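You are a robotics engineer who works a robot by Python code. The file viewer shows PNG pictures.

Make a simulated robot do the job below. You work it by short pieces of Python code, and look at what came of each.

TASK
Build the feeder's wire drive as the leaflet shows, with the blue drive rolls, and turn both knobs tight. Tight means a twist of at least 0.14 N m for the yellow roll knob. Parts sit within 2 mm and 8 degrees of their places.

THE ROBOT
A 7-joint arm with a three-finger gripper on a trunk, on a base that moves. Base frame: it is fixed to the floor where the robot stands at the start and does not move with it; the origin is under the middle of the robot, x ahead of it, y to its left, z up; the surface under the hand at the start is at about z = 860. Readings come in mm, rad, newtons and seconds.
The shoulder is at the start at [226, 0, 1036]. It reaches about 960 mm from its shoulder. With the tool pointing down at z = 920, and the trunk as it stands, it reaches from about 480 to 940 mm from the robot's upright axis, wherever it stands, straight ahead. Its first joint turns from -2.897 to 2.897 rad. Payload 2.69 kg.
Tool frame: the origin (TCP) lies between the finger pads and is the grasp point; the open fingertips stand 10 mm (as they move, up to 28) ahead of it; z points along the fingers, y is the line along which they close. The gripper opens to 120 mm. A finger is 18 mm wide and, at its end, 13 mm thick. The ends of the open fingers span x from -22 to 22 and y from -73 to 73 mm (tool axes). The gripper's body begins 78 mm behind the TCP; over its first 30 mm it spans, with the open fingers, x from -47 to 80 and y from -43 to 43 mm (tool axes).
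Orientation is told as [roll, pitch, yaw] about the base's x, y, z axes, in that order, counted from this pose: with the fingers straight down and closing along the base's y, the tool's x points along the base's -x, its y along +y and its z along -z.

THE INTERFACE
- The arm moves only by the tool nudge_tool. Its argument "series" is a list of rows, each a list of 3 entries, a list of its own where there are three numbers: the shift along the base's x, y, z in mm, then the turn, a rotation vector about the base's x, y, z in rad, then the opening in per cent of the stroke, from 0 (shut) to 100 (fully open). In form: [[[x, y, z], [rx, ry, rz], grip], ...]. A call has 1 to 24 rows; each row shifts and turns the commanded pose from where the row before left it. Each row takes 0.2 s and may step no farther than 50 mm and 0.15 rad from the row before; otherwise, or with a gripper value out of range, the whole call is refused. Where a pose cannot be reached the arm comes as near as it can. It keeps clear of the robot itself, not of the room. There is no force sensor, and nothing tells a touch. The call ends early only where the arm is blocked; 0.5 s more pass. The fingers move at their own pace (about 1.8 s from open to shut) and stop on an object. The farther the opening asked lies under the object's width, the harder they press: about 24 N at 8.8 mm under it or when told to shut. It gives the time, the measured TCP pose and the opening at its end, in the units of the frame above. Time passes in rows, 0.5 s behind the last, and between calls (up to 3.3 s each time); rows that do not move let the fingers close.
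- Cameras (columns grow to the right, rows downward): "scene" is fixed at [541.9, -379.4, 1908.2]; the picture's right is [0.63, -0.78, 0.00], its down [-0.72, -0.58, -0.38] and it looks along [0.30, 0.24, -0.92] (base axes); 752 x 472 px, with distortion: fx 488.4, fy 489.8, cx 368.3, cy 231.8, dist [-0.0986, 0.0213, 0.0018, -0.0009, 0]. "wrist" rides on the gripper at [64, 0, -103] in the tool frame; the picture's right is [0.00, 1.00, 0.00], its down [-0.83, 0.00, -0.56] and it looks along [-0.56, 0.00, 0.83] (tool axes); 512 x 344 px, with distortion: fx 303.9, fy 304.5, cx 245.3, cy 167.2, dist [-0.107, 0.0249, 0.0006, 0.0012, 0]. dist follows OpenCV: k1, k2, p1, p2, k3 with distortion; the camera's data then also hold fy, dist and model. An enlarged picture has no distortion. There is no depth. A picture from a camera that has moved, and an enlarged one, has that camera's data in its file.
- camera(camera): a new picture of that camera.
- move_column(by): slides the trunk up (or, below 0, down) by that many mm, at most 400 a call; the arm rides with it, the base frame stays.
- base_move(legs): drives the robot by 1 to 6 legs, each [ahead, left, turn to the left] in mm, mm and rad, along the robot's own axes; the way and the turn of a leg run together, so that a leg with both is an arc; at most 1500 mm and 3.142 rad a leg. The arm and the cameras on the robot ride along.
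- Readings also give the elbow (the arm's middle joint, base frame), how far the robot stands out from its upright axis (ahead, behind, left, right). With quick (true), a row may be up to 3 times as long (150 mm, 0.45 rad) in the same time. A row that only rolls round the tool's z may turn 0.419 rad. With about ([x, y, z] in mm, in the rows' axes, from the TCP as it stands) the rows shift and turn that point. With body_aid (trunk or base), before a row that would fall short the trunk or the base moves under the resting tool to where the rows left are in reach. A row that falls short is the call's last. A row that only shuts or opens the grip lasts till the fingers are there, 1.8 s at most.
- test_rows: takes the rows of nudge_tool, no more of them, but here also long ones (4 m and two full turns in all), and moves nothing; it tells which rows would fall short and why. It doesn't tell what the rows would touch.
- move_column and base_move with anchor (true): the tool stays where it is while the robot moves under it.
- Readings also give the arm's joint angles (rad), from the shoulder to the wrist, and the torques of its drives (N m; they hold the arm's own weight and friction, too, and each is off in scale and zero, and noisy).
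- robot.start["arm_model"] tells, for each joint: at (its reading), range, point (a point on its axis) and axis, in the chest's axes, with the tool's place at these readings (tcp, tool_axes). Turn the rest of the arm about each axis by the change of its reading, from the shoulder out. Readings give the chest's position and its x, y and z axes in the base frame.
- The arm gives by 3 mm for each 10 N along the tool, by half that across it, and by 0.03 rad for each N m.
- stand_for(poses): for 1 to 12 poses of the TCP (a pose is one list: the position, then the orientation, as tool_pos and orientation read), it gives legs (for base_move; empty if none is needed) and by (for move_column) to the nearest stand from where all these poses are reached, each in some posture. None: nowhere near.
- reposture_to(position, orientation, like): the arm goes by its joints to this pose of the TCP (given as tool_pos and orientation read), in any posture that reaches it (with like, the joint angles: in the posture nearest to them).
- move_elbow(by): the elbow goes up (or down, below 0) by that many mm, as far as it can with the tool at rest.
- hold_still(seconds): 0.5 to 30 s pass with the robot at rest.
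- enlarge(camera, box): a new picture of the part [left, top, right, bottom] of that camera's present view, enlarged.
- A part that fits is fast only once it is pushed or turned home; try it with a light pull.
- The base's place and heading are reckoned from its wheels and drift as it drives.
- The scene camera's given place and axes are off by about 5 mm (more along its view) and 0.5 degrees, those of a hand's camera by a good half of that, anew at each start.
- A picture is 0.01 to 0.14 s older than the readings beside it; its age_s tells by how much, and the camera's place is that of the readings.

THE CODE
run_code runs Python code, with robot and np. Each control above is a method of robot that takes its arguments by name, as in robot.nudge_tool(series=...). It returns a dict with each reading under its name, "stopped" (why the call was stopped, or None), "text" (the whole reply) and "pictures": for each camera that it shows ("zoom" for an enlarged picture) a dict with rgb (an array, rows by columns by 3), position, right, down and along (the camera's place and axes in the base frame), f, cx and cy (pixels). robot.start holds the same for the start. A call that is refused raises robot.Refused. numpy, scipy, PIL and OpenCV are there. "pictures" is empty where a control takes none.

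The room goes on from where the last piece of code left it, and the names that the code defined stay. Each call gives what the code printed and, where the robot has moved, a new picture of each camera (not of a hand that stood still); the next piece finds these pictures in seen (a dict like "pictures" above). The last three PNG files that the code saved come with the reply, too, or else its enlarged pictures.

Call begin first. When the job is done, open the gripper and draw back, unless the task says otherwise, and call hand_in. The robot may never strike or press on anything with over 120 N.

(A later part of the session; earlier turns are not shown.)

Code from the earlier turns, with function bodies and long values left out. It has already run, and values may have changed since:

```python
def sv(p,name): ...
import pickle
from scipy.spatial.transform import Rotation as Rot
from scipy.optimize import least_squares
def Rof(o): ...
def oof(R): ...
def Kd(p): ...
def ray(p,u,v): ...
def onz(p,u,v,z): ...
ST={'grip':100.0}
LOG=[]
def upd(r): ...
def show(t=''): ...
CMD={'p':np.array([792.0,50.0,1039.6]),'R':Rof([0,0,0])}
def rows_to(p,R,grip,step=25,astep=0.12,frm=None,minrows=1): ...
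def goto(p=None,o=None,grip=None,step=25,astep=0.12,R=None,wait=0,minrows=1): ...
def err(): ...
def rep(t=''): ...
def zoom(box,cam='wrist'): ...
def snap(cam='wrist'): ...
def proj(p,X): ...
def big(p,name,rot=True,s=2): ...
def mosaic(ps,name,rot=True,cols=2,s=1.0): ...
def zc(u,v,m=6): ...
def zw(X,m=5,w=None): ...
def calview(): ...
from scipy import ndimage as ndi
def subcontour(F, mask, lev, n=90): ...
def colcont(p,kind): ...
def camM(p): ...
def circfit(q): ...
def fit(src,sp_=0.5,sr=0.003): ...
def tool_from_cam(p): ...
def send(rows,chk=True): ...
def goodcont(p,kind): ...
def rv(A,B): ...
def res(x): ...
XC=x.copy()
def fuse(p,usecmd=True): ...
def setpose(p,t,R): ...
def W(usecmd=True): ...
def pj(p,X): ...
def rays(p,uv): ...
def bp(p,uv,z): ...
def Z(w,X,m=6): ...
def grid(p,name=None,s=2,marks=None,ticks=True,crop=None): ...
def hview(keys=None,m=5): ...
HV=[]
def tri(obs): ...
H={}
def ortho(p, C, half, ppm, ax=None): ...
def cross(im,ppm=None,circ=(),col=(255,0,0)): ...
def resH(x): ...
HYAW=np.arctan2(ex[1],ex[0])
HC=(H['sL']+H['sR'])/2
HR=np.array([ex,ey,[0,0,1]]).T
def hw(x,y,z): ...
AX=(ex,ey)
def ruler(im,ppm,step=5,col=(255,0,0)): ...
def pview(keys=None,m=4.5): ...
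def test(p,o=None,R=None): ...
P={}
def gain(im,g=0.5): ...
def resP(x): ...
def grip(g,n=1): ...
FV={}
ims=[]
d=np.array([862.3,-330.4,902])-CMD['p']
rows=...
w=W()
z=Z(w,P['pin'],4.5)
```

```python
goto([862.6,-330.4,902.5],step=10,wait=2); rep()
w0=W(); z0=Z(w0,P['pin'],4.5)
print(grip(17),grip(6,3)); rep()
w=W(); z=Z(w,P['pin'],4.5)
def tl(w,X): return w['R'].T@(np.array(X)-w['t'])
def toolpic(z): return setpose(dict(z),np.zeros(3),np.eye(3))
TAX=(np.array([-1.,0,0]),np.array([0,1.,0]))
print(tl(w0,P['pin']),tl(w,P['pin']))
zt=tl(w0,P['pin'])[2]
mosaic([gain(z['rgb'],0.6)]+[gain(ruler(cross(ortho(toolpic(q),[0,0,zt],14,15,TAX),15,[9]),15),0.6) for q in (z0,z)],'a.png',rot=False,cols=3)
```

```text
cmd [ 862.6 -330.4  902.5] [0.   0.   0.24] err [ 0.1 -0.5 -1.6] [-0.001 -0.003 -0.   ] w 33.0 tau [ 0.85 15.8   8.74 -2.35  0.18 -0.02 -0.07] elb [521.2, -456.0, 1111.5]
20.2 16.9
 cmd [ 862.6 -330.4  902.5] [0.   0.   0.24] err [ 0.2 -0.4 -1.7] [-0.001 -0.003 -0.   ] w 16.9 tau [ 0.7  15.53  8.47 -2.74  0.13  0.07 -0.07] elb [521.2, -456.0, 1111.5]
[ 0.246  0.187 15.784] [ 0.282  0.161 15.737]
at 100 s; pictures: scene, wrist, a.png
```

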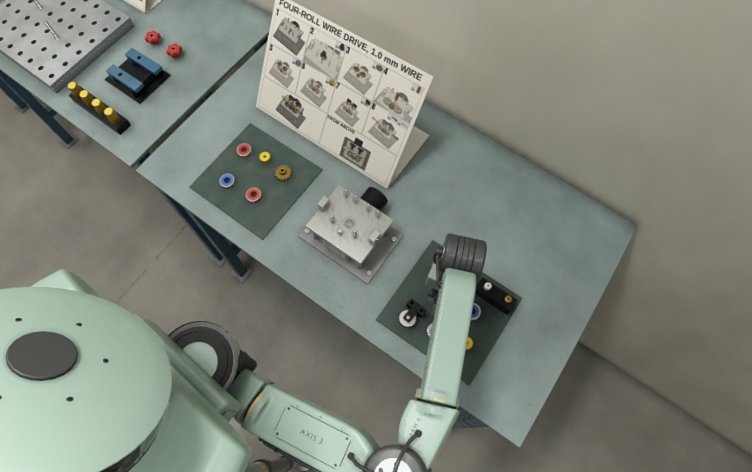

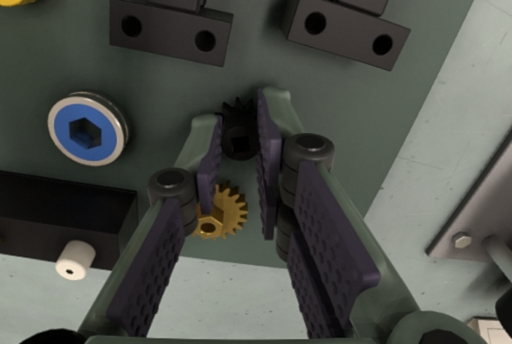

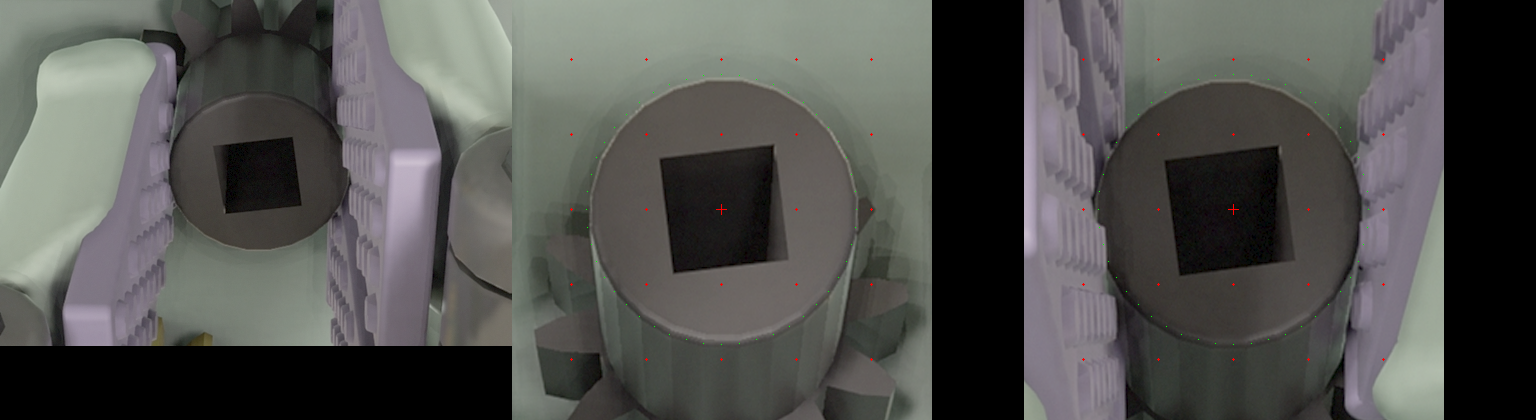

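```python
def findcirc(p,C,r,search=2.0,ppm=20,ax=None,clip=12,ang=None,sign=0):
    half=r+search+1
    im=ortho(p,C,half,ppm,ax).astype(float); n=im.shape[0]; c=(n-1)/2
    im=ndi.gaussian_filter(im,(1.0,1.0,0))
    gy=np.gradient(im,axis=0); gx=np.gradient(im,axis=1)
    A=np.linspace(0,2*np.pi,72,endpoint=False) if ang is None else ang
    S=0
    m=int(search*ppm); g=np.arange(-m,m+1)
    for a in A:
        G=gx*np.cos(a)+gy*np.sin(a)
        Gm=np.sqrt((G**2).mean(2)) if sign==0 else np.maximum(sign*G.mean(2),0)
        Gt=np.sqrt(((-gx*np.sin(a)+gy*np.cos(a))**2).mean(2))
        Gm=np.sqrt(np.minimum(np.maximum(Gm-Gt,0),clip))
        yy,xx=np.meshgrid(c+g+r*ppm*np.sin(a),c+g+r*ppm*np.cos(a),indexing='ij')
        S=S+ndi.map_coordinates(Gm,[yy,xx],order=1)
    S=S/len(A); i,j=np.unravel_index(S.argmax(),S.shape)
    a_,b_=(np.array([1.,0,0]),np.array([0,1.,0])) if ax is None else ax
    return np.array(C,float)-g[i]/ppm*a_-g[j]/ppm*b_, S.max()
RAD=dict(sL=2.03,sR=2.03,p1=1.6,p2=1.6,p3=1.6,p4=1.6)
for d in HV:
    print([ (findcirc(d[k],H[k],RAD[k])[0]-H[k])[:2].round(2).tolist() for k in RAD])
HELD=np.array([0.07,0.22,15.75])
goto([862.6,-330.4,930],step=10)
goto([850,-300,1035])
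yawp=HYAW-np.radians(7.3)
Rp=Rof([0,0,yawp]); tp=hw(-12.57,0,0)-Rp@HELD; tp[2]=1035
goto(tp,[0,0,yawp],wait=3); rep()
def locate(keys,w=None,m=6,show=True,search=2.0):
    w=w or W(); ims=[]; ob={}
    for k in keys:
        z=Z(w,H[k],m); X,sc=findcirc(z,H[k],RAD[k],search); ob[k]=(z,pj(z,X)[0]); print(k,(X-H[k])[:2],round(sc,2))
        ims.append(cross(ortho(z,X,RAD[k]+2.5,14),14,[RAD[k]]))
    return w,ob,ims
w,ob,ims=locate(RAD)
ims.append(cross(ortho(Z(w,H['sq']),H['sq'],4.5,14)))
mosaic(ims,'a.png',rot=False,cols=7)
```

```text
[[0.05, 0.05], [0.0, 0.0], [-0.05, 0.05], [0.0, 0.1], [0.05, 0.1], [0.05, 0.05]]
[[0.0, 0.05], [0.0, 0.05], [-0.1, -0.05], [-0.15, 0.0], [0.05, 0.9], [0.1, -0.05]]
[[-0.05, 0.05], [-0.05, 0.05], [0.0, 0.05], [0.0, 0.0], [0.1, 0.0], [0.15, 0.15]]
[[-0.05, 0.0], [-0.05, 0.05], [-0.05, 0.0], [-0.05, -0.05], [0.1, 0.0], [0.2, 0.05]]
[[0.1, 0.0], [0.05, -0.05], [-0.1, 0.1], [0.0, 0.05], [-0.05, 0.05], [0.0, 0.05]]
 cmd [ 817.968  -84.383 1035.   ] [-0.     0.    -0.065] err [-1.668  1.183 -1.7  ] [0.    0.001 0.   ] w 6.2 tau [ 0.93 11.1   6.74 -5.29  0.15 -0.02 -0.12] elb [629.2, -382.3, 1202.1]
sL [ 0.45 -0.35] 2.94
sR [ 0.55 -0.5 ] 2.29
p1 [ 1.95 -1.45] 0.28
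p2 [ 0.65 -0.35] 0.97
p3 [ 0.75 -0.45] 1.97
p4 [-1.45 -0.4 ] 0.46
at 105 s; pictures: scene, wrist, a.png
```

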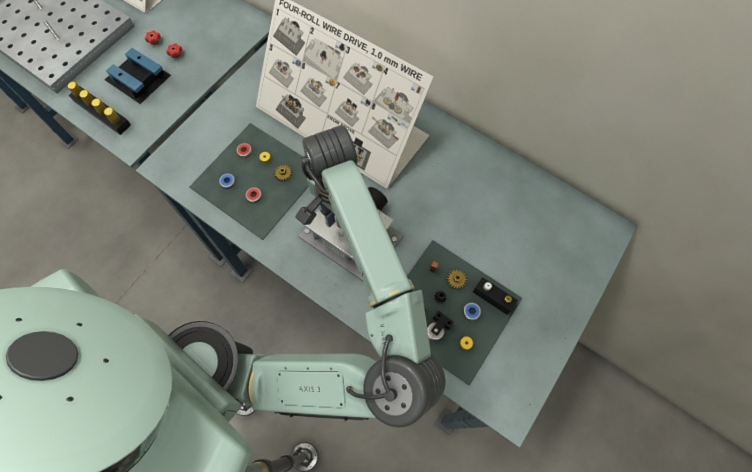

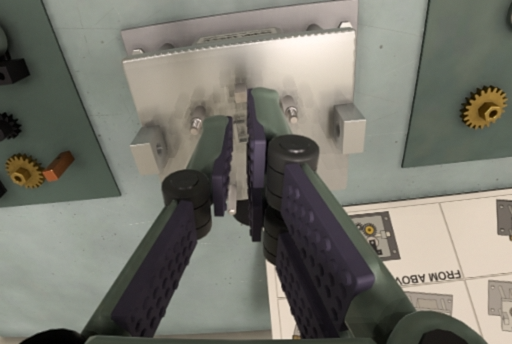

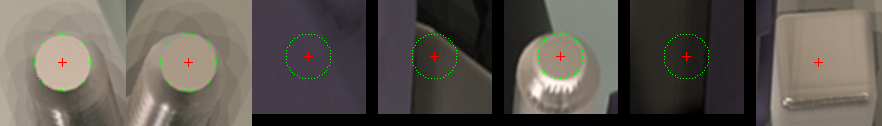

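```python
for l in LOG[-7:]: print(l[0],l[1],l[3])
z=zoom([415,275,465,315],'scene'); sv(z,'a.png')
```

```text
97.0 [ 862.3 -330.9  930.1] 33.0
98.1 [ 862.7 -330.9  900.9] 33.0
98.9 [ 862.7 -330.8  900.9] 20.2
100.1 [ 862.8 -330.8  900.8] 16.9
101.1 [ 861.6 -330.7  929.6] 6.2
102.6 [ 849.7 -299.6 1034.9] 6.2
105.0 [ 816.3  -83.2 1033.3] 6.2
at 105 s; pictures: a.png
```

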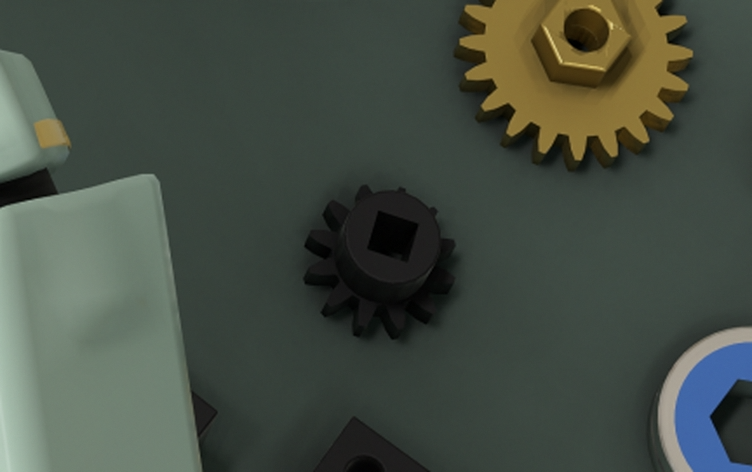

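```python
goto([850,-300,1035],grip=28)
goto([862.3,-330.4,930],[0,0,0.24],grip=28,wait=3); rep(); print(ST['q'])
w=W(); z=Z(w,P['pin'],4.5)
print(findcirc(z,P['pin'],8.7,4))
mosaic([gain(z['rgb'],0.6),gain(ruler(cross(ortho(z,P['pin'],14,15),15,[9]),15),0.6)],'a.png',rot=False)
```

```text
cmd [ 862.3 -330.4  930. ] [0.   0.   0.24] err [-0.2  0.9 -0.8] [ 0.005 -0.002 -0.003] w 33.4 tau [ 0.45 15.87  8.72 -1.8   0.09  0.06  0.01] elb [527.7, -458.2, 1094.3]
[ 1.445  1.707 -1.337  1.88  -1.365  1.747 -2.911]
(array([ 863.121, -330.38 ,  885.957]), np.float64(1.7886670944211203))
at 109 s; pictures: scene, wrist, a.png
```

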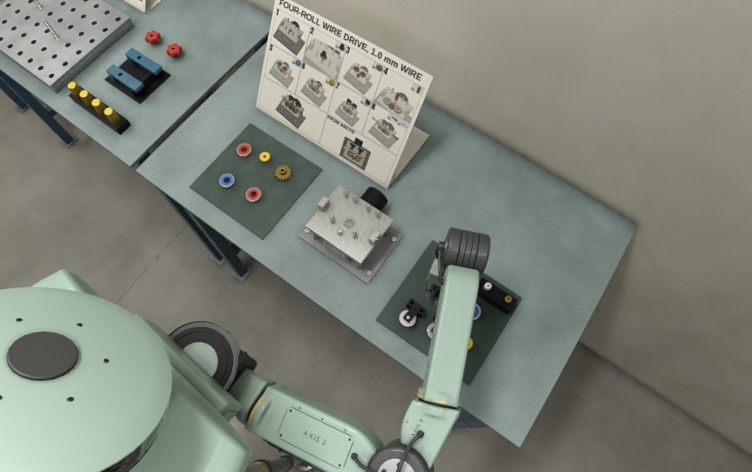

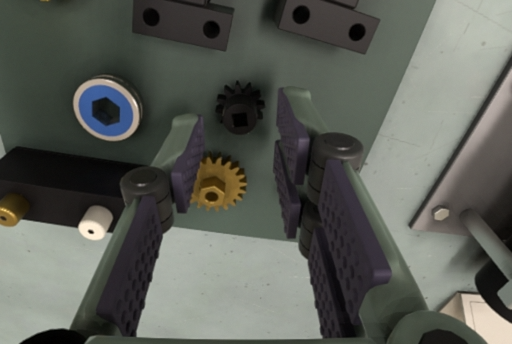

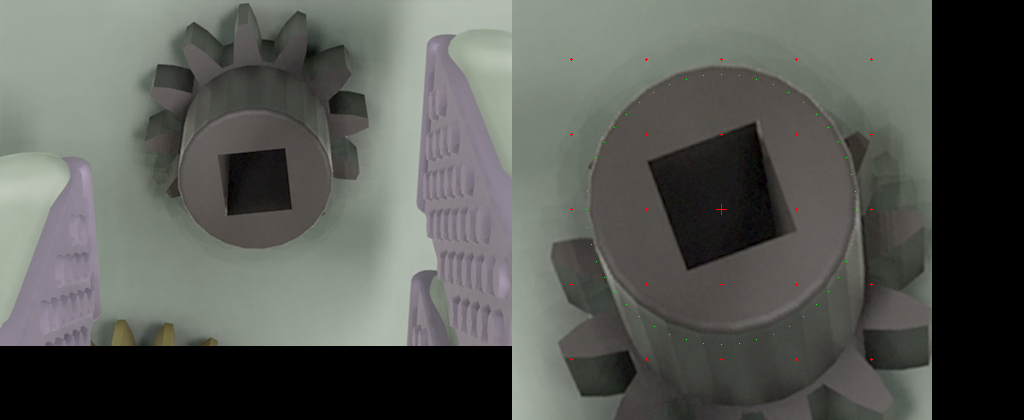

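```python
goto([862.9,-330.4,902.5],step=10,wait=2); rep()
w0=W(); z0=Z(w0,P['pin'],3)
print(grip(0,1),grip(0,3),grip(0,3)); rep()
w1=W(); z1=Z(w1,P['pin'],3)
goto(CMD['p']+[0,0,4],step=1,wait=1); rep()
w2=W(); z2=Z(w1,P['pin'],3)
mosaic([gain(q['rgb'],0.6) for q in (z0,z1,z2)],'a.png',rot=False,cols=3)
```

```text
cmd [ 862.9 -330.4  902.5] [0.   0.   0.24] err [-1.6 -0.6 -0.8] [ 0.003 -0.002 -0.003] w 33.4 tau [ 0.76 15.    8.74 -1.58  0.12 -0.04 -0.08] elb [529.2, -460.0, 1077.6]
16.7 16.7 16.7
 cmd [ 862.9 -330.4  902.5] [0.   0.   0.24] err [-1.6 -0.6 -0.9] [ 0.003 -0.002 -0.003] w 16.7 tau [ 0.43 15.7   8.68 -1.75  0.13  0.02 -0.01] elb [529.2, -460.0, 1077.6]
 cmd [ 862.9 -330.4  906.5] [0.   0.   0.24] err [-2.1 -1.1 -0.7] [ 0.003 -0.002 -0.003] w 16.7 tau [-0.05 16.    8.58 -2.14  0.07  0.03  0.01] elb [529.8, -457.8, 1082.3]
at 114 s; pictures: scene, wrist, a.png
```

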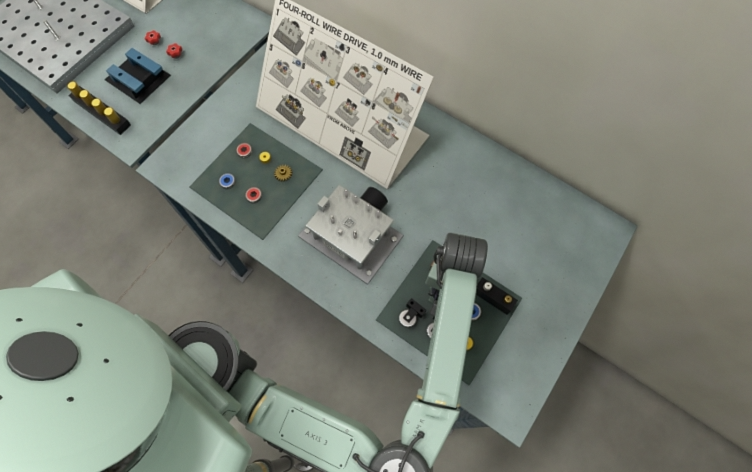

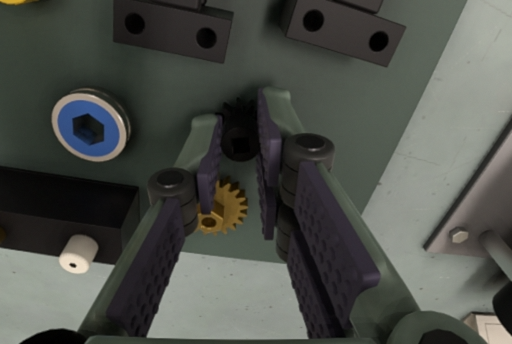

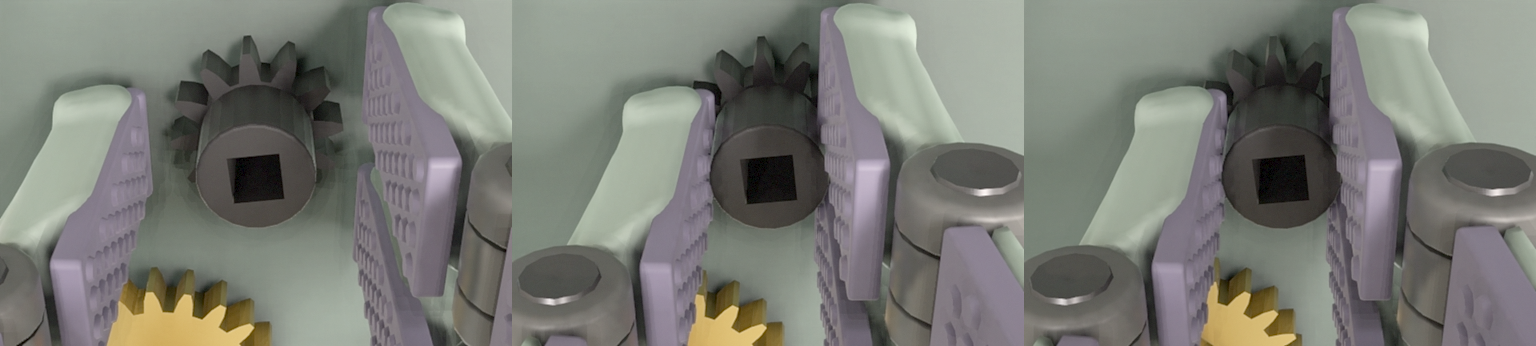

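```python
goto(CMD['p']+[0,0,20],step=4,wait=1); rep()
goto(CMD['p']+[0,0,40],step=10,wait=1); rep()
w=W(); zp=toolpic(zc(243,135,4.5))
zt=tl(w0,P['pin'])[2]; print(zt)
mosaic([gain(zp['rgb'],0.6),gain(ruler(cross(ortho(zp,[0,0,zt],14,15,TAX),15,[9]),15),0.6)],'a.png',rot=False,cols=2)
```

```text
cmd [ 862.9 -330.4  926.5] [0.   0.   0.24] err [-0.8 -0.2 -0.8] [ 0.005 -0.002 -0.003] w 16.7 tau [-0.03 16.63  8.75 -2.31  0.1   0.05 -0.03] elb [530.9, -458.3, 1091.1]
 cmd [ 862.9 -330.4  966.5] [0.   0.   0.24] err [ 0.3  0.5 -0.5] [ 0.003 -0.002 -0.003] w 16.7 tau [ 0.78 16.18  8.69 -2.41  0.18  0.05 -0.06] elb [535.0, -455.3, 1114.2]
16.104839637829308
at 116 s; pictures: scene, wrist, a.png
```

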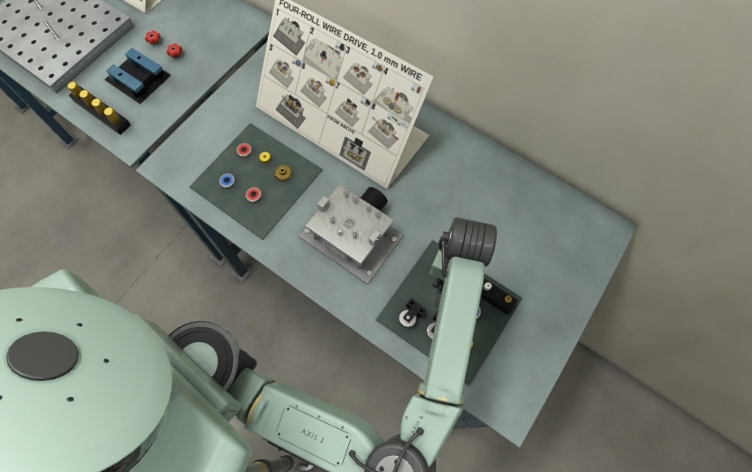

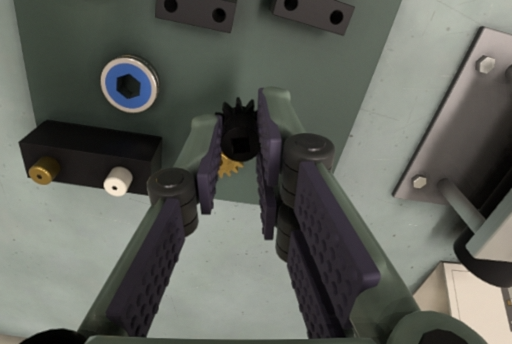

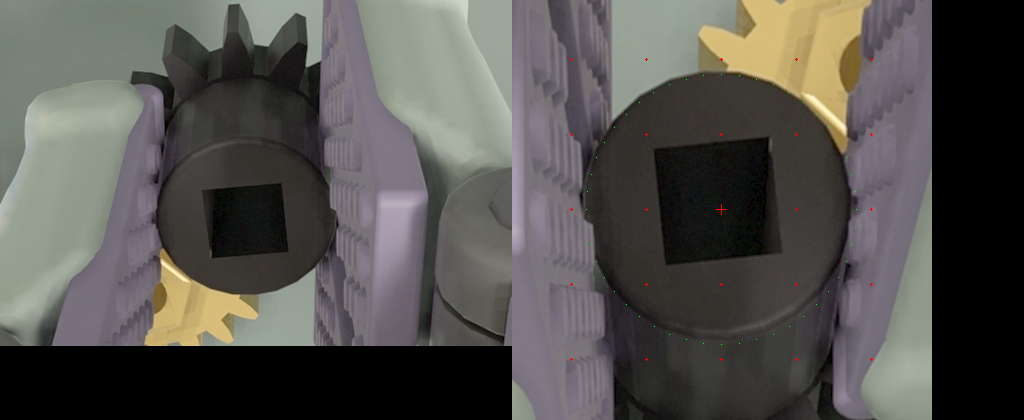

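```python
HELD=np.array([-0.6,0.25,16.1])
goto([850,-300,1035],step=20)
yawp=HYAW-np.radians(5.8)
Rp=Rof([0,0,yawp]); tp=hw(-12.57,0,0)-Rp@HELD; tp[2]=1035
goto(tp,[0,0,yawp],step=20,wait=1); rep()
tp[2]=1003
goto(tp,step=10,wait=3); rep()
w,ob,ims=locate(RAD,W(False))
ims.append(cross(ortho(Z(w,H['sq']),H['sq'],4.5,14)))
mosaic(ims,'a.png',rot=False,cols=7)
```

```text
cmd [ 817.303  -84.386 1035.   ] [-0.     0.    -0.039] err [-0.703  0.786 -1.4  ] [0.001 0.001 0.005] w 16.7 tau [ 0.64 11.51  7.44 -5.44  0.17 -0.04 -0.09] elb [625.9, -382.7, 1202.4]
 cmd [ 817.303  -84.386 1003.   ] [-0.     0.    -0.039] err [ 0.197 -0.014 -1.2  ] [0.001 0.001 0.005] w 16.7 tau [ 0.66 12.02  7.16 -5.38  0.17  0.09 -0.06] elb [627.3, -387.1, 1187.8]
sL [1.7 2. ] 0.68
sR [-0.2 -1.3] 0.49
p1 [1.7 0.3] 0.68
p2 [-2.  -1.2] 0.7
p3 [0.1 0.2] 1.91
p4 [0.2 0.2] 1.63
at 122 s; pictures: scene, wrist, a.png
```

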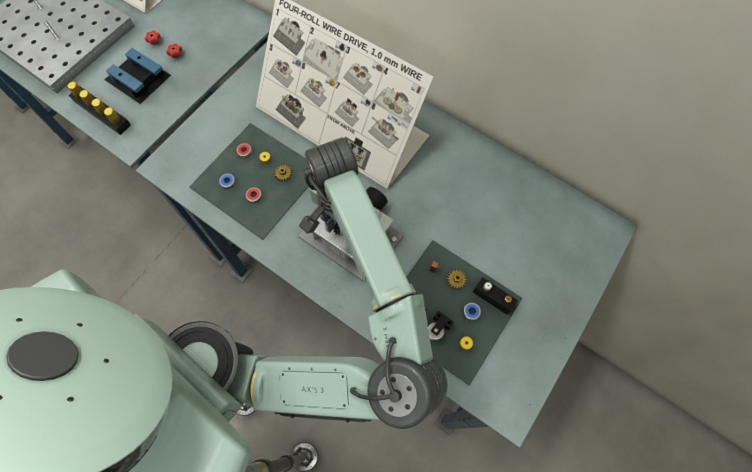

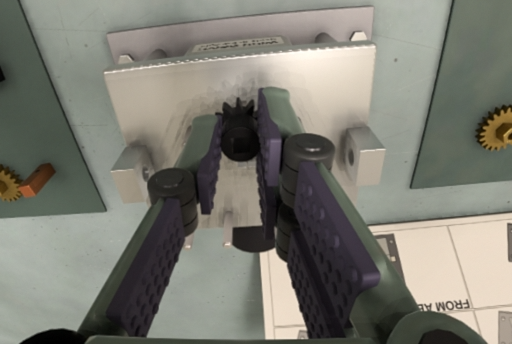

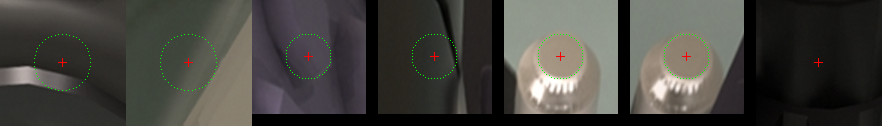

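```python
def hl(X): return HR.T@(np.array(X)-HC)
def pnp(w,ob,keys,sp=0.45,sr=0.0011):
    def f(n):
        out=[n[:3]/sp,n[3:]/sr]
        for k in keys:
            z,uv=ob[k]; q=setpose(dict(z),w['t']+n[:3],Rot.from_rotvec(n[3:]).as_matrix()@w['R'])
            out.append((bp(q,uv,H[k][2])[0,:2]-H[k][:2])/0.07)
        return np.concatenate(out)
    s=least_squares(f,np.zeros(6),x_scale=[1,1,1,.003,.003,.003])
    return setpose(dict(w),w['t']+s.x[:3],Rot.from_rotvec(s.x[3:]).as_matrix()@w['R'])
w2=pnp(w,ob,['p3','p4'])
B=HELD+[0,0,22]
print(w2['t']-CMD['p'],oof(w2['R']),'bottom',hl(w2['t']+w2['R']@B),'top',hl(w2['t']+w2['R']@HELD))
dl=hw(-12.57,0,0)-(w2['t']+w2['R']@B); dl[2]=0; print(dl)
goto(CMD['p']+dl+[0,0,-5],step=2,wait=2); rep()
w=W(False); w,ob,ims=locate(['p3','p4'],w); w2=pnp(w,ob,['p3','p4']); print(w2['t']-CMD['p'],oof(w2['R']),'bottom',hl(w2['t']+w2['R']@B))
mosaic(ims,'a.png',rot=False)
```

```text
[-0.433 -0.155 -0.995] [ 0.001  0.001 -0.035] bottom [-13.034  -0.073 963.905] top [-13.022  -0.104 985.905]
[0.459 0.102 0.   ]
 cmd [817.762 -84.284 998.   ] [-0.     0.    -0.039] err [-0.362 -0.116 -0.6  ] [0.001 0.001 0.005] w 16.7 tau [ 0.66 11.96  7.51 -4.86  0.14 -0.01 -0.1 ] elb [630.0, -388.5, 1186.2]
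p3 [ 0.15 -0.45] 1.88
p4 [ 0.2 -0.5] 1.68
[-0.222 -0.006 -0.81 ] [ 0.002  0.002 -0.035] bottom [-12.379   0.166 959.09 ]
at 123 s; pictures: scene, wrist, a.png
```

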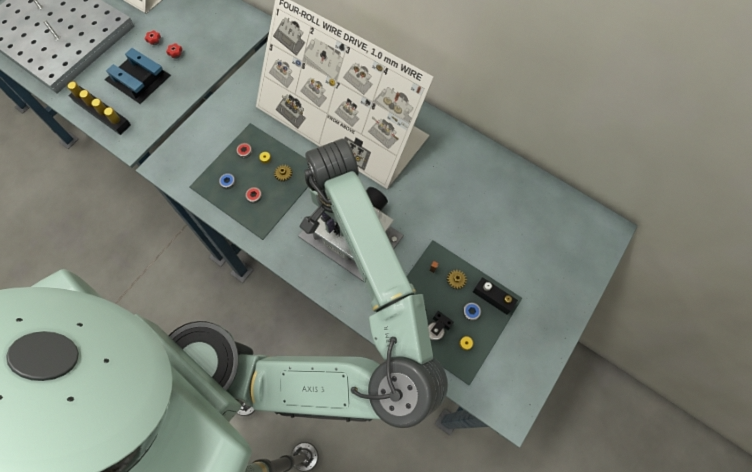

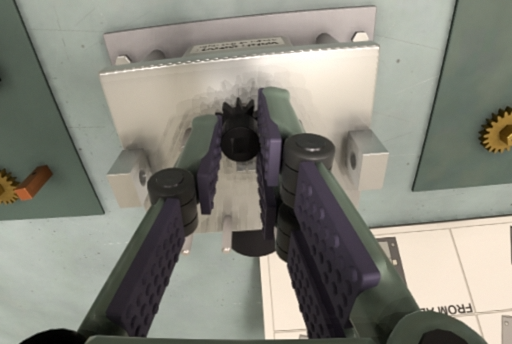

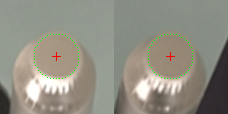

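```python
def heldpic(C,half=12,ppm=12,g=0.6,circ=(),m=4):
    w_=setpose(snap(),np.zeros(3),np.eye(3)); zp=Z(w_,C,m)
    return gain(ruler(cross(ortho(zp,C,half,ppm,TAX),ppm,circ),ppm),g)
ims=[heldpic(HELD)]
for dz in (2.5,2.5):
    goto(CMD['p']+[-0.05,-0.05,-dz],step=1,wait=2); rep()
    w,ob,_=locate(['p3','p4'],W(False)); w2=pnp(w,ob,['p3','p4']); print(w2['t']-CMD['p'],oof(w2['R']),'bottom',hl(w2['t']+w2['R']@B))
    ims.append(heldpic(HELD))
mosaic(ims,'a.png',rot=False,cols=3)
```

```text
cmd [817.712 -84.334 995.5  ] [-0.     0.    -0.039] err [-0.112  0.534 -0.6  ] [0.001 0.001 0.005] w 16.7 tau [ 0.55 11.68  7.22 -5.16  0.18 -0.05 -0.05] elb [627.4, -388.6, 1183.9]
p3 [ 0.8  -0.05] 1.83
p4 [ 0.8 -0.2] 1.62
[-0.428  0.037 -0.985] [ 0.001  0.002 -0.035] bottom [-12.653   0.127 956.415]
 cmd [817.662 -84.384 993.   ] [-0.     0.    -0.039] err [-0.262  0.784 -0.4  ] [0.001 0.001 0.005] w 16.7 tau [ 0.64 11.8   7.09 -5.15  0.15 -0.01 -0.03] elb [630.4, -390.1, 1179.6]
p3 [ 1.15 -0.1 ] 1.85
p4 [ 1.2  -0.15] 1.69
[ 0.151 -0.064 -0.633] [ 0.001  0.001 -0.035] bottom [-12.107  -0.054 954.267]
at 125 s; pictures: scene, wrist, a.png
```

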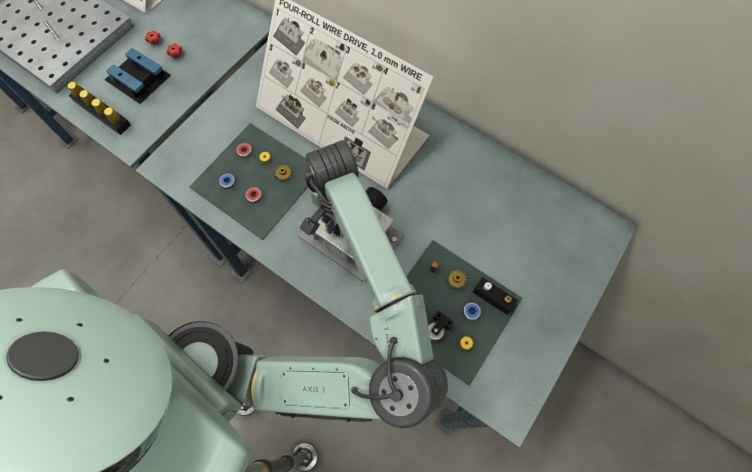

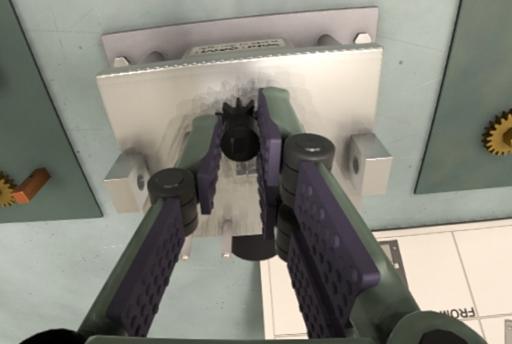

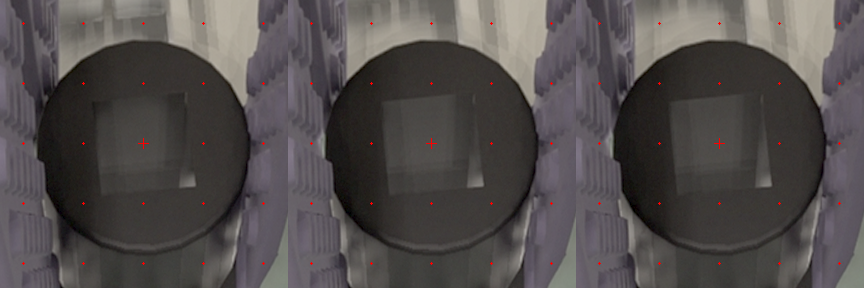

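```python
ims=[]
for zc_ in (986,981,978.5,976):
    goto([CMD['p'][0],CMD['p'][1],zc_],step=1.5,wait=2); rep()
    w,ob,_=locate(['p3','p4'],W(False)); w2=pnp(w,ob,['p3','p4']); print(w2['t']-CMD['p'],oof(w2['R']),'bottom',hl(w2['t']+w2['R']@B))
    ims.append(heldpic(HELD))
mosaic(ims,'a.png',rot=False,cols=4)
```

```text
cmd [817.662 -84.384 986.   ] [-0.     0.    -0.039] err [0.038 0.784 1.2  ] [0.001 0.001 0.005] w 16.7 tau [ 0.46 11.75  7.06 -4.87  0.15  0.02 -0.04] elb [630.0, -392.4, 1180.9]
p3 [-1.2  1.4] 1.85
p4 [-1.25  1.5 ] 1.81
[ 1.336 -0.452  0.941] [ 0.001  0.    -0.035] bottom [-10.923  -0.529 948.841]
 cmd [817.662 -84.384 981.   ] [-0.     0.    -0.039] err [-0.162  1.284 -0.2  ] [0.001 0.001 0.005] w 16.7 tau [ 0.34 12.26  7.21 -4.76  0.14  0.01 -0.04] elb [629.6, -393.8, 1179.0]
p3 [-0.65  0.3 ] 1.79
p4 [-0.65  0.35] 1.68
[ 0.31   0.047 -0.37 ] [ 0.001  0.001 -0.036] bottom [-11.943   0.068 942.53 ]
 cmd [817.662 -84.384 978.5  ] [-0.     0.    -0.039] err [ 0.138  0.084 -1.   ] [0.001 0.001 0.005] w 16.7 tau [ 0.55 11.79  7.15 -4.77  0.06 -0.03 -0.04] elb [629.0, -393.2, 1176.9]
p3 [-1.1   0.55] 1.8
p4 [-1.05  0.75] 1.69
[ 0.526 -0.119 -0.039] [ 0.001  0.001 -0.035] bottom [-11.732  -0.114 940.36 ]
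 cmd [817.662 -84.384 976.   ] [-0.     0.    -0.039] err [0.038 0.384 1.1  ] [ 0.001 -0.001  0.005] w 16.7 tau [ 0.39 11.92  6.49 -4.4   0.17  0.05 -0.04] elb [627.9, -394.0, 1177.9]
p3 [-0.25  0.55] 1.86
p4 [-0.2  0.6] 1.66
[ 0.032 -0.057  1.264] [ 0.    -0.001 -0.035] bottom [-12.133  -0.067 939.164]
at 130 s; pictures: scene, wrist, a.png
```

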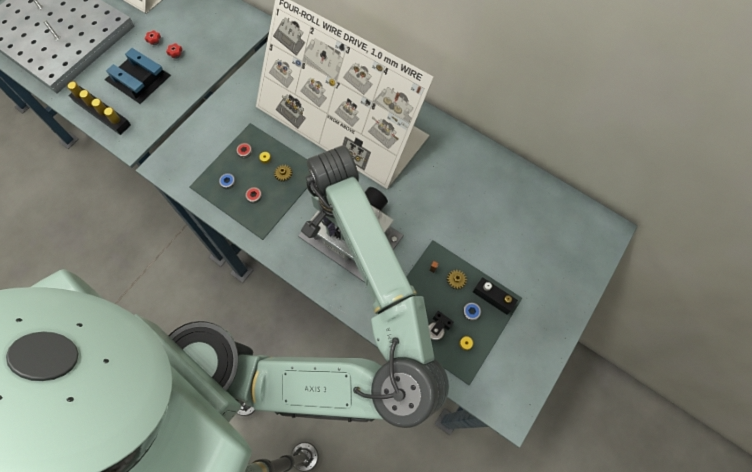

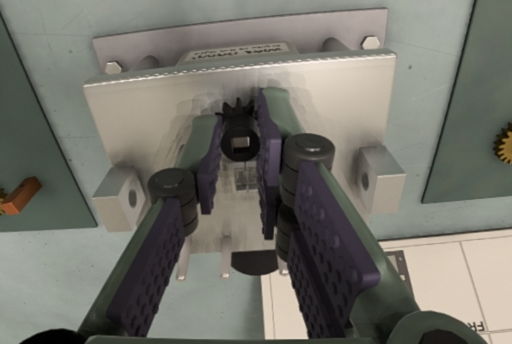

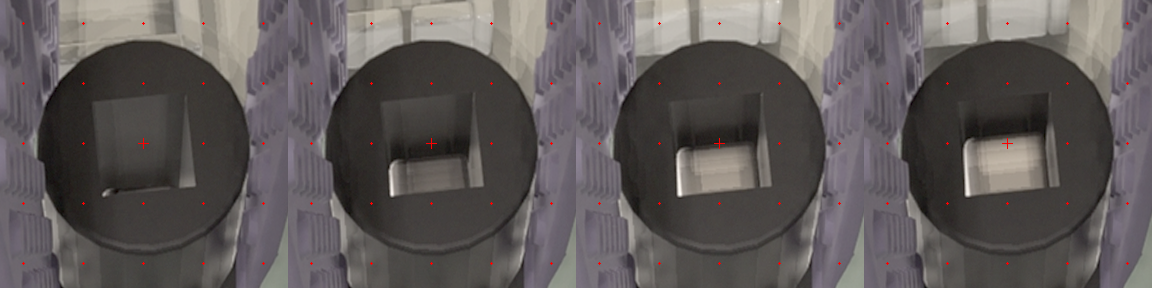

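```python
goto([CMD['p'][0],CMD['p'][1],973.5],step=1.5,wait=2); rep()
w,ob,_=locate(['p3','p4'],W(False)); w2=pnp(w,ob,['p3','p4']); print(w2['t']-CMD['p'],oof(w2['R']),'bottom',hl(w2['t']+w2['R']@B))
ims=[heldpic(HELD)]
goto([CMD['p'][0],CMD['p'][1],977.5],step=2,wait=1)
print(grip(19,2))
goto(CMD['p']+[0,0,35],step=6,wait=1)
print(grip(100))
goto([835,-80,1010],[0,0,0],wait=3); rep()
w,ob,im2=locate(RAD,W(False)); w2=pnp(w,ob,list(RAD)); print(w2['t']-CMD['p'])
z=Z(w2,hw(-12.57,0,952),4)
ims+=[gain(ruler(cross(ortho(z,hw(-12.57,0,zz),16,12,AX),12,[r_]),12),0.6) for zz,r_ in ((961.7,9),(947.7,14))]
mosaic(ims,'a.png',rot=False,cols=3)
```

```text
cmd [817.662 -84.384 973.5  ] [-0.     0.    -0.039] err [-0.062  0.384  3.6  ] [ 0.001 -0.001  0.004] w 16.7 tau [ 0.31 10.8   4.18 -2.82  0.24 -0.07  0.01] elb [627.9, -394.0, 1177.9]
p3 [-0.35  0.55] 1.85
p4 [-0.3  0.6] 1.67
[ 0.01  -0.05   3.792] [ 0.    -0.002 -0.035] bottom [-12.127  -0.059 939.193]
22.8
120.2
 cmd [ 835.  -80. 1010.] [ 0.  0. -0.] err [-0.4  0.9 -0.8] [0.002 0.003 0.004] w 120.2 tau [ 0.48 12.24  7.12 -4.83  0.13 -0.11 -0.02] elb [639.0, -380.4, 1189.0]
sL [-1.2  0. ] 2.57
sR [-1.1  0.4] 2.2
p1 [-1.7   0.05] 2.52
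p2 [-1.6  0.2] 2.19
p3 [-1.6  0.4] 1.8
p4 [-1.55  0.6 ] 1.69
[-0.039  0.022 -0.559]
at 136 s; pictures: scene, wrist, a.png
```

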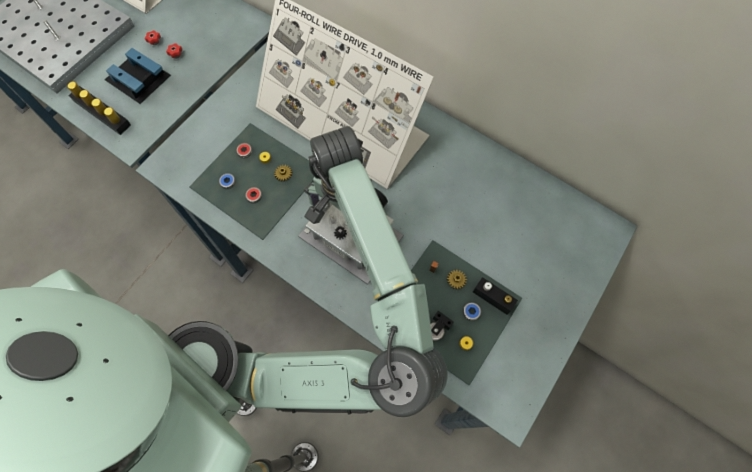

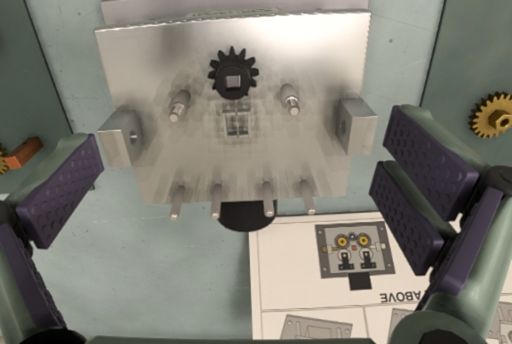

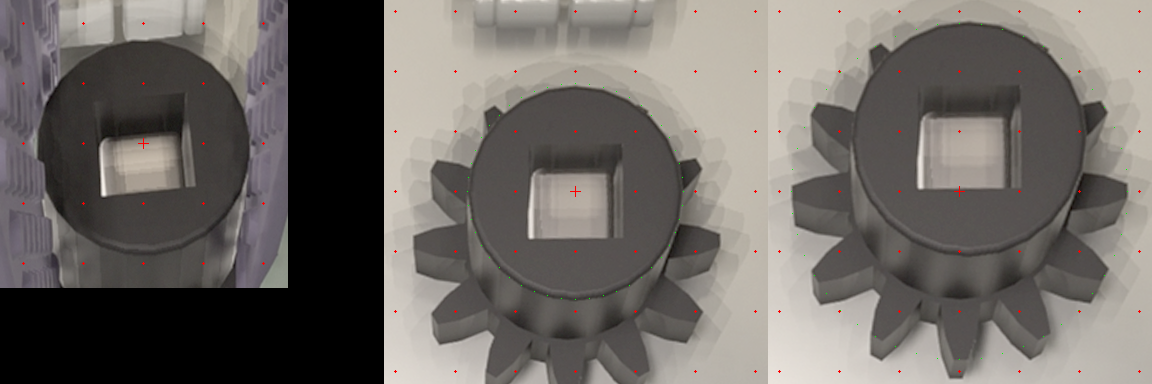

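```python
PLATE=939.7
def travel(p,o=None,grip=None,zs=1030,step=25,wait=3):
    if CMD['p'][2]<zs-1: goto([CMD['p'][0],CMD['p'][1],zs],step=step)
    q=[p[0],p[1],max(zs,p[2])]
    t=test(q,o) if o is not None else test(q,R=CMD['R'])
    if 'every row' not in t: print(t); raise RuntimeError('reach')
    goto(q,o,grip=grip,step=step)
    goto(p,step=min(step,15),wait=wait)
def phase(p,C,r,n,ax=None,ang=None,dark=False):
    # angular phase (deg, ccw from above) of n-fold pattern at radius r round C
    a_,b_=(np.array([1.,0,0]),np.array([0,1.,0])) if ax is None else ax
    A=np.radians(np.arange(0,360,0.5)); 
    X=np.array(C,float)+r*(np.cos(A)[:,None]*a_+np.sin(A)[:,None]*b_)
    uv=pj(p,X); I=np.asarray(p['rgb']).astype(float); F=I[...,0]-I[...,2] if not dark else -I.mean(2)
    f=ndi.map_coordinates(F,[uv[:,1],uv[:,0]],order=1)
    wgt=np.ones(len(A)) if ang is None else (abs((np.degrees(A)-ang[0]+180)%360-180)<=ang[1])*1.0
    f=f-(f*wgt).sum()/wgt.sum()
    c=(f*wgt*np.exp(1j*n*A)).sum()/wgt.sum(); return np.degrees(np.angle(c))/n, abs(c)
travel([918.9,-334.6,925],[0,0,0],grip=25); rep()
w=W(False); z=Z(w,[*P['gearR'][:2],876],2.8)
X,sc=findcirc(z,P['gearR'],4.3,2.5); print(X,sc,tl(w,X), phase(z,[X[0],X[1],872],20.5,20,ang=(180,45)))
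mosaic([z['rgb'],ruler(cross(ortho(z,X,12,14),14,[4.3]),14)],'a.png',rot=False)
```

```text
cmd [ 918.9 -334.6  925. ] [ 0.  0. -0.] err [ 0.4  1.1 -0.8] [ 0.002 -0.004  0.001] w 30.5 tau [ 0.15 17.23  8.77 -1.85  0.1  -0.02 -0.01] elb [579.6, -446.1, 1095.3]
[ 918.658 -334.639  882.73 ] 2.891752237169347 [ 0.634 -0.926 41.544] (np.float64(0.07825856500543675), np.float64(25.273759381833525))
at 141 s; pictures: scene, wrist, a.png
```

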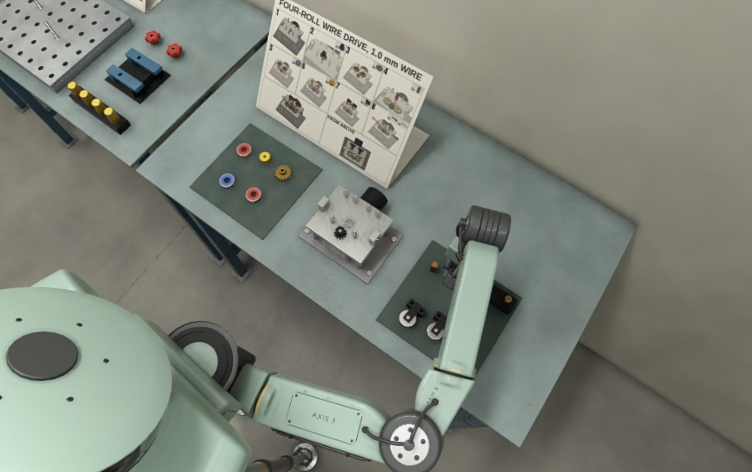

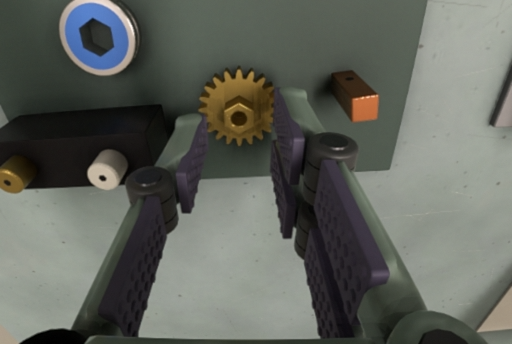

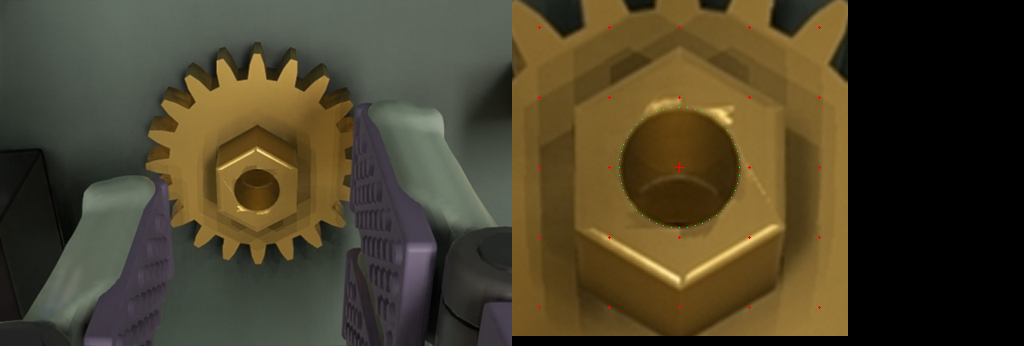

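```python
def centre_on(w,X):
    d=np.array(X)-w['t']; ax=w['R'][:,2]; d=d-ax*(d[2]/ax[2]); return d
goto(CMD['p']+centre_on(w,X)+[0,0,-23],step=6,wait=2); rep()
w0=W(False); z0=Z(w0,P['gearR'],3.5); X,sc=findcirc(z0,P['gearR'],4.2,2.5); print(tl(w0,X),sc)
print(grip(0,4)); 
goto(CMD['p']+[0,0,4],step=1,wait=1); rep()
goto(CMD['p']+[0,0,20],step=4,wait=1); rep()
def heldcirc(C,r,m=4,search=2.5,**kw):
    w_=setpose(snap(),np.zeros(3),np.eye(3)); zp=Z(w_,C,m); X,sc=findcirc(zp,C,r,search,ax=TAX,**kw); return X,sc,zp
HELD,sc,zp=heldcirc(tl(w0,X),4.2,3); print(HELD,sc,phase(zp,HELD+[0,0,10.7],20.5,20,TAX,ang=(180,18)),phase(zp,HELD+[0,0,10.7],20.5,20,TAX,ang=(0,18)))
mosaic([zp['rgb'],ruler(cross(ortho(zp,HELD,12,14,TAX),14,[4.2]),14),ruler(cross(ortho(zp,HELD+[0,0,10.7],24,7,TAX),7,[22]),7)],'a.png',rot=False,cols=3)
```

```text
cmd [ 918.268 -335.527  902.   ] [ 0.  0. -0.] err [ 0.732  1.727 -1.8  ] [ 0.002 -0.004  0.001] w 30.5 tau [ 0.3  17.55  8.67 -1.41  0.11  0.05 -0.06] elb [576.0, -448.9, 1083.6]
[-0.257  0.021 17.853] 3.2797035581693517
15.2
 cmd [ 918.268 -335.527  906.   ] [ 0.  0. -0.] err [-0.868 -0.073  1.   ] [ 0.002 -0.004  0.001] w 15.2 tau [ 0.33 17.87  9.58 -1.97  0.19  0.05 -0.1 ] elb [573.3, -447.4, 1089.0]
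 cmd [ 918.268 -335.527  926.   ] [ 0.  0. -0.] err [-0.068  1.427  0.1  ] [ 0.002 -0.004  0.003] w 15.2 tau [ 0.03 18.06  9.5  -2.44  0.19  0.09  0.  ] elb [578.6, -445.3, 1097.3]
[-0.257 -0.179 17.853] 2.538518350054908 (np.float64(-0.05701546066000347), np.float64(22.656078874971634)) (np.float64(-0.0017191627693758933), np.float64(23.611092439071026))
at 147 s; pictures: scene, wrist, a.png
```

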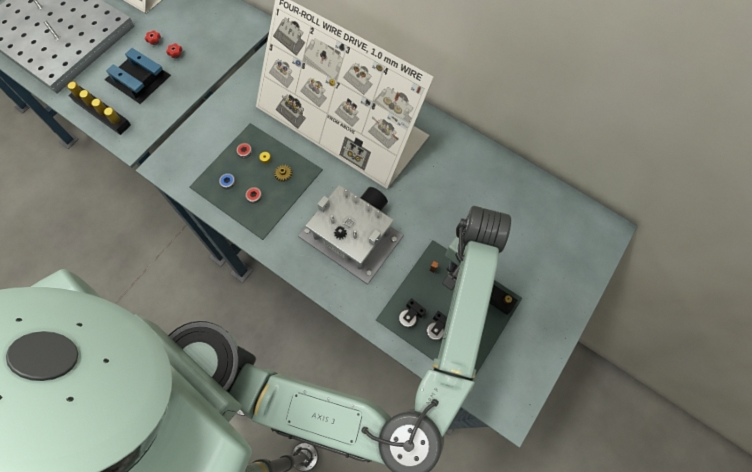

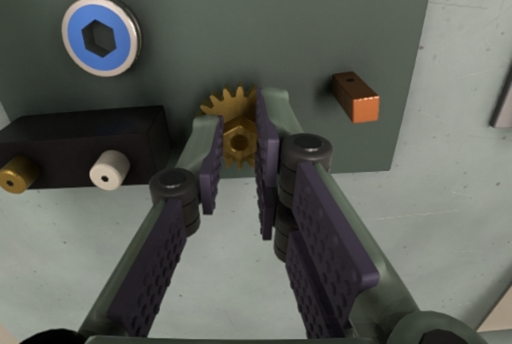

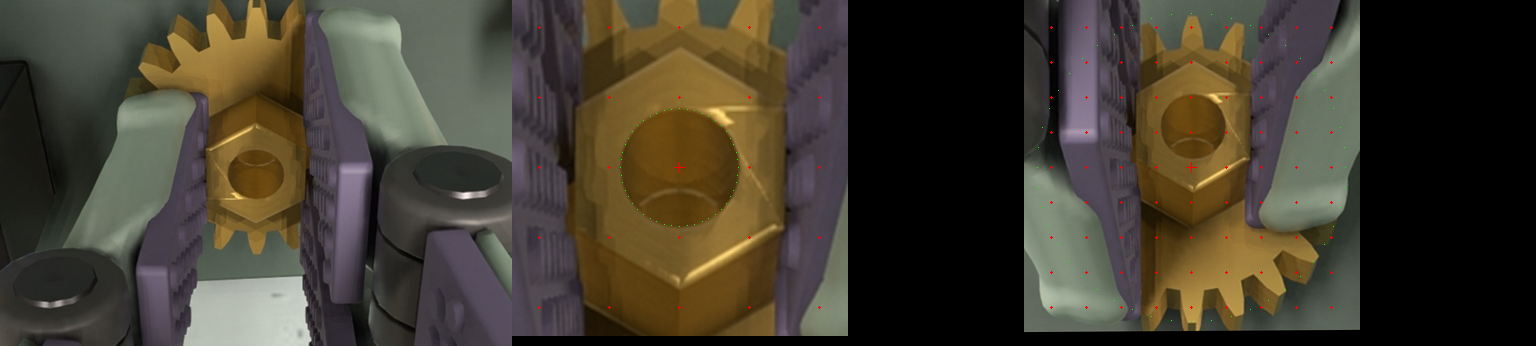

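```python
HELD=np.array([-0.42,-0.18,18.2]); B=HELD+[0,0,18.7]
def vis(keys=None,thr=1.45,verbose=True):
    w=W(False); ob={}; txt=[]
    for k in (keys or RAD):
        u,v=pj(w,H[k])[0]
        if not(8<u<504 and 8<v<336) or ((H[k]-w['o'])@w['M'][:,2]<20): continue
        z=Z(w,H[k],6); X,sc=findcirc(z,H[k],RAD[k],2.5)
        if sc>thr: ob[k]=(z,pj(z,X)[0]); txt.append(f'{k}:{sc:.1f}')
    while True:
        w2=pnp(w,ob,list(ob))
        e={k:np.linalg.norm(bp(setpose(dict(ob[k][0]),w2['t'],w2['R']),ob[k][1],H[k][2])[0]-H[k]) for k in ob}
        if len(ob)>2 and max(e.values())>0.25: k=max(e,key=e.get); del ob[k]; txt.append('-'+k)
        else: break
    if verbose: print('vis',' '.join(txt),'res',round(max(e.values()),2) if e else None,'t-cmd',w2['t']-CMD['p'],'o',oof(w2['R']))
    return w2
def target_pose(Xb,yaw,Bt):
    R=Rof([0,0,yaw]); return np.array(Xb)-R@Bt
yawp=HYAW+np.radians(9.3-90)
goto(CMD['p']+[0,0,40],step=10)
tp=target_pose(hw(0,-30,977),yawp,B)
travel(tp,[0,0,yawp],zs=1040,step=20); rep(); print(ST['q'])
w2=vis(); print('bottom',hl(w2['t']+w2['R']@B))
sv(w2,'a.png')
```

```text
cmd [ 832.407 -112.869 1013.9  ] [-0.    -0.    -1.346] err [-1.007  0.069 -0.3  ] [-0.003  0.    -0.003] w 15.2 tau [ 0.16 12.1   7.13 -5.14  0.05 -0.04 -0.1 ] elb [615.6, -395.6, 1188.8]
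[ 1.148  1.972 -1.199  2.047 -1.042  1.693 -0.785]
vis p2:2.4 p3:2.5 p4:2.2 res 0.05 t-cmd [-0.814  1.18  -0.261] o [-0.001 -0.002 -1.349]
bottom [ -0.777 -28.868 976.741]
at 153 s; pictures: scene, wrist, a.png
```

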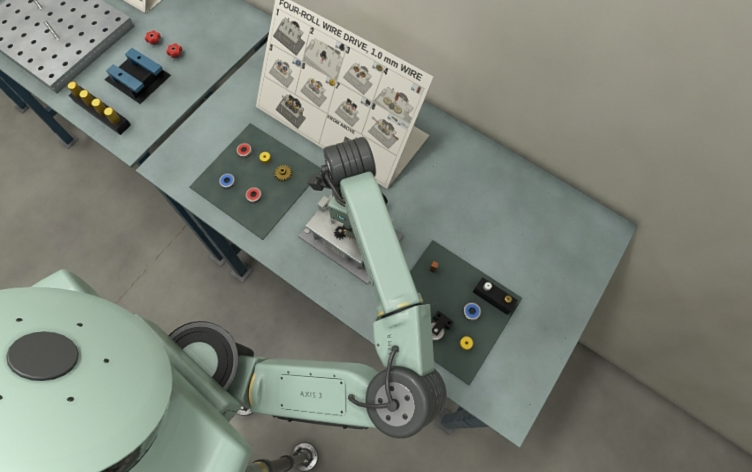

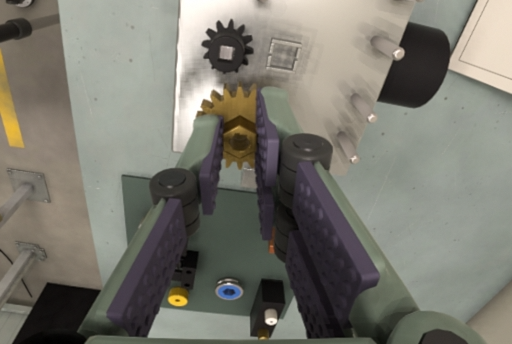

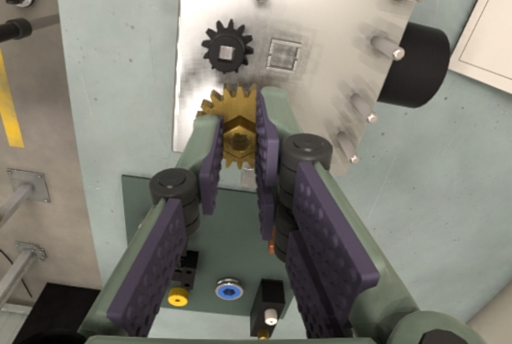

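```python
def step_to(xy,zb,Bt,w2,step=2,g=1.0,keys=None):
    b=w2['t']+w2['R']@Bt; d=hw(xy[0],xy[1],zb)-b; d[:2]*=g
    goto(CMD['p']+d,step=step,wait=2); w2=vis(keys); print('   bottom',hl(w2['t']+w2['R']@Bt),'tau',ST['tau'][:4],'w',ST['w']); return w2
ims=[]
for zb in (973,967,961,957,950):
    w2=step_to((0,-30),zb,B,w2,g=1 if zb>958 else 0.5); ims.append(heldpic(HELD,12,10,1,[4.2]))
    if w2['t'][2]-CMD['p'][2]>1.8: print('resist'); break
z=Z(w2,hw(-8,-12,948),4); ims.append(ortho(z,hw(-8,-12,947.7),12,10,AX))
mosaic(ims,'a.png',rot=False,cols=6)
```

```text
vis p2:2.5 p3:2.6 p4:2.2 res 0.05 t-cmd [-0.858  1.404 -0.851] o [-0.002 -0.003 -1.349]
   bottom [ -0.032 -29.807 972.41 ] tau [ 0.25 12.13  7.59 -5.31] w 15.2
vis p2:2.5 p3:2.5 p4:2.3 res 0.05 t-cmd [-1.259  1.176 -0.691] o [-0.001 -0.003 -1.349]
   bottom [ -0.411 -30.193 967.159] tau [ 0.53 11.92  7.56 -4.79] w 15.2
vis p2:2.5 p3:2.6 p4:2.2 res 0.05 t-cmd [-0.742  1.684 -0.265] o [-0.001 -0.003 -1.349]
   bottom [  0.548 -29.532 961.426] tau [ 0.77 12.82  7.7  -4.61] w 15.2
vis sR:3.2 p2:2.5 p3:2.4 p4:2.2 res 0.07 t-cmd [-0.893  1.256 -0.705] o [-0.002 -0.003 -1.349]
   bottom [  0.083 -30.168 956.561] tau [ 0.48 12.55  7.6  -5.02] w 15.2
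vis sR:2.5 p2:2.5 p3:2.4 p4:2.1 res 0.08 t-cmd [-0.859  1.257 -0.79 ] o [-0.002 -0.003 -1.348]
   bottom [  0.082 -30.1   949.914] tau [ 0.2  12.59  7.73 -4.65] w 15.2
at 159 s; pictures: scene, wrist, a.png
```

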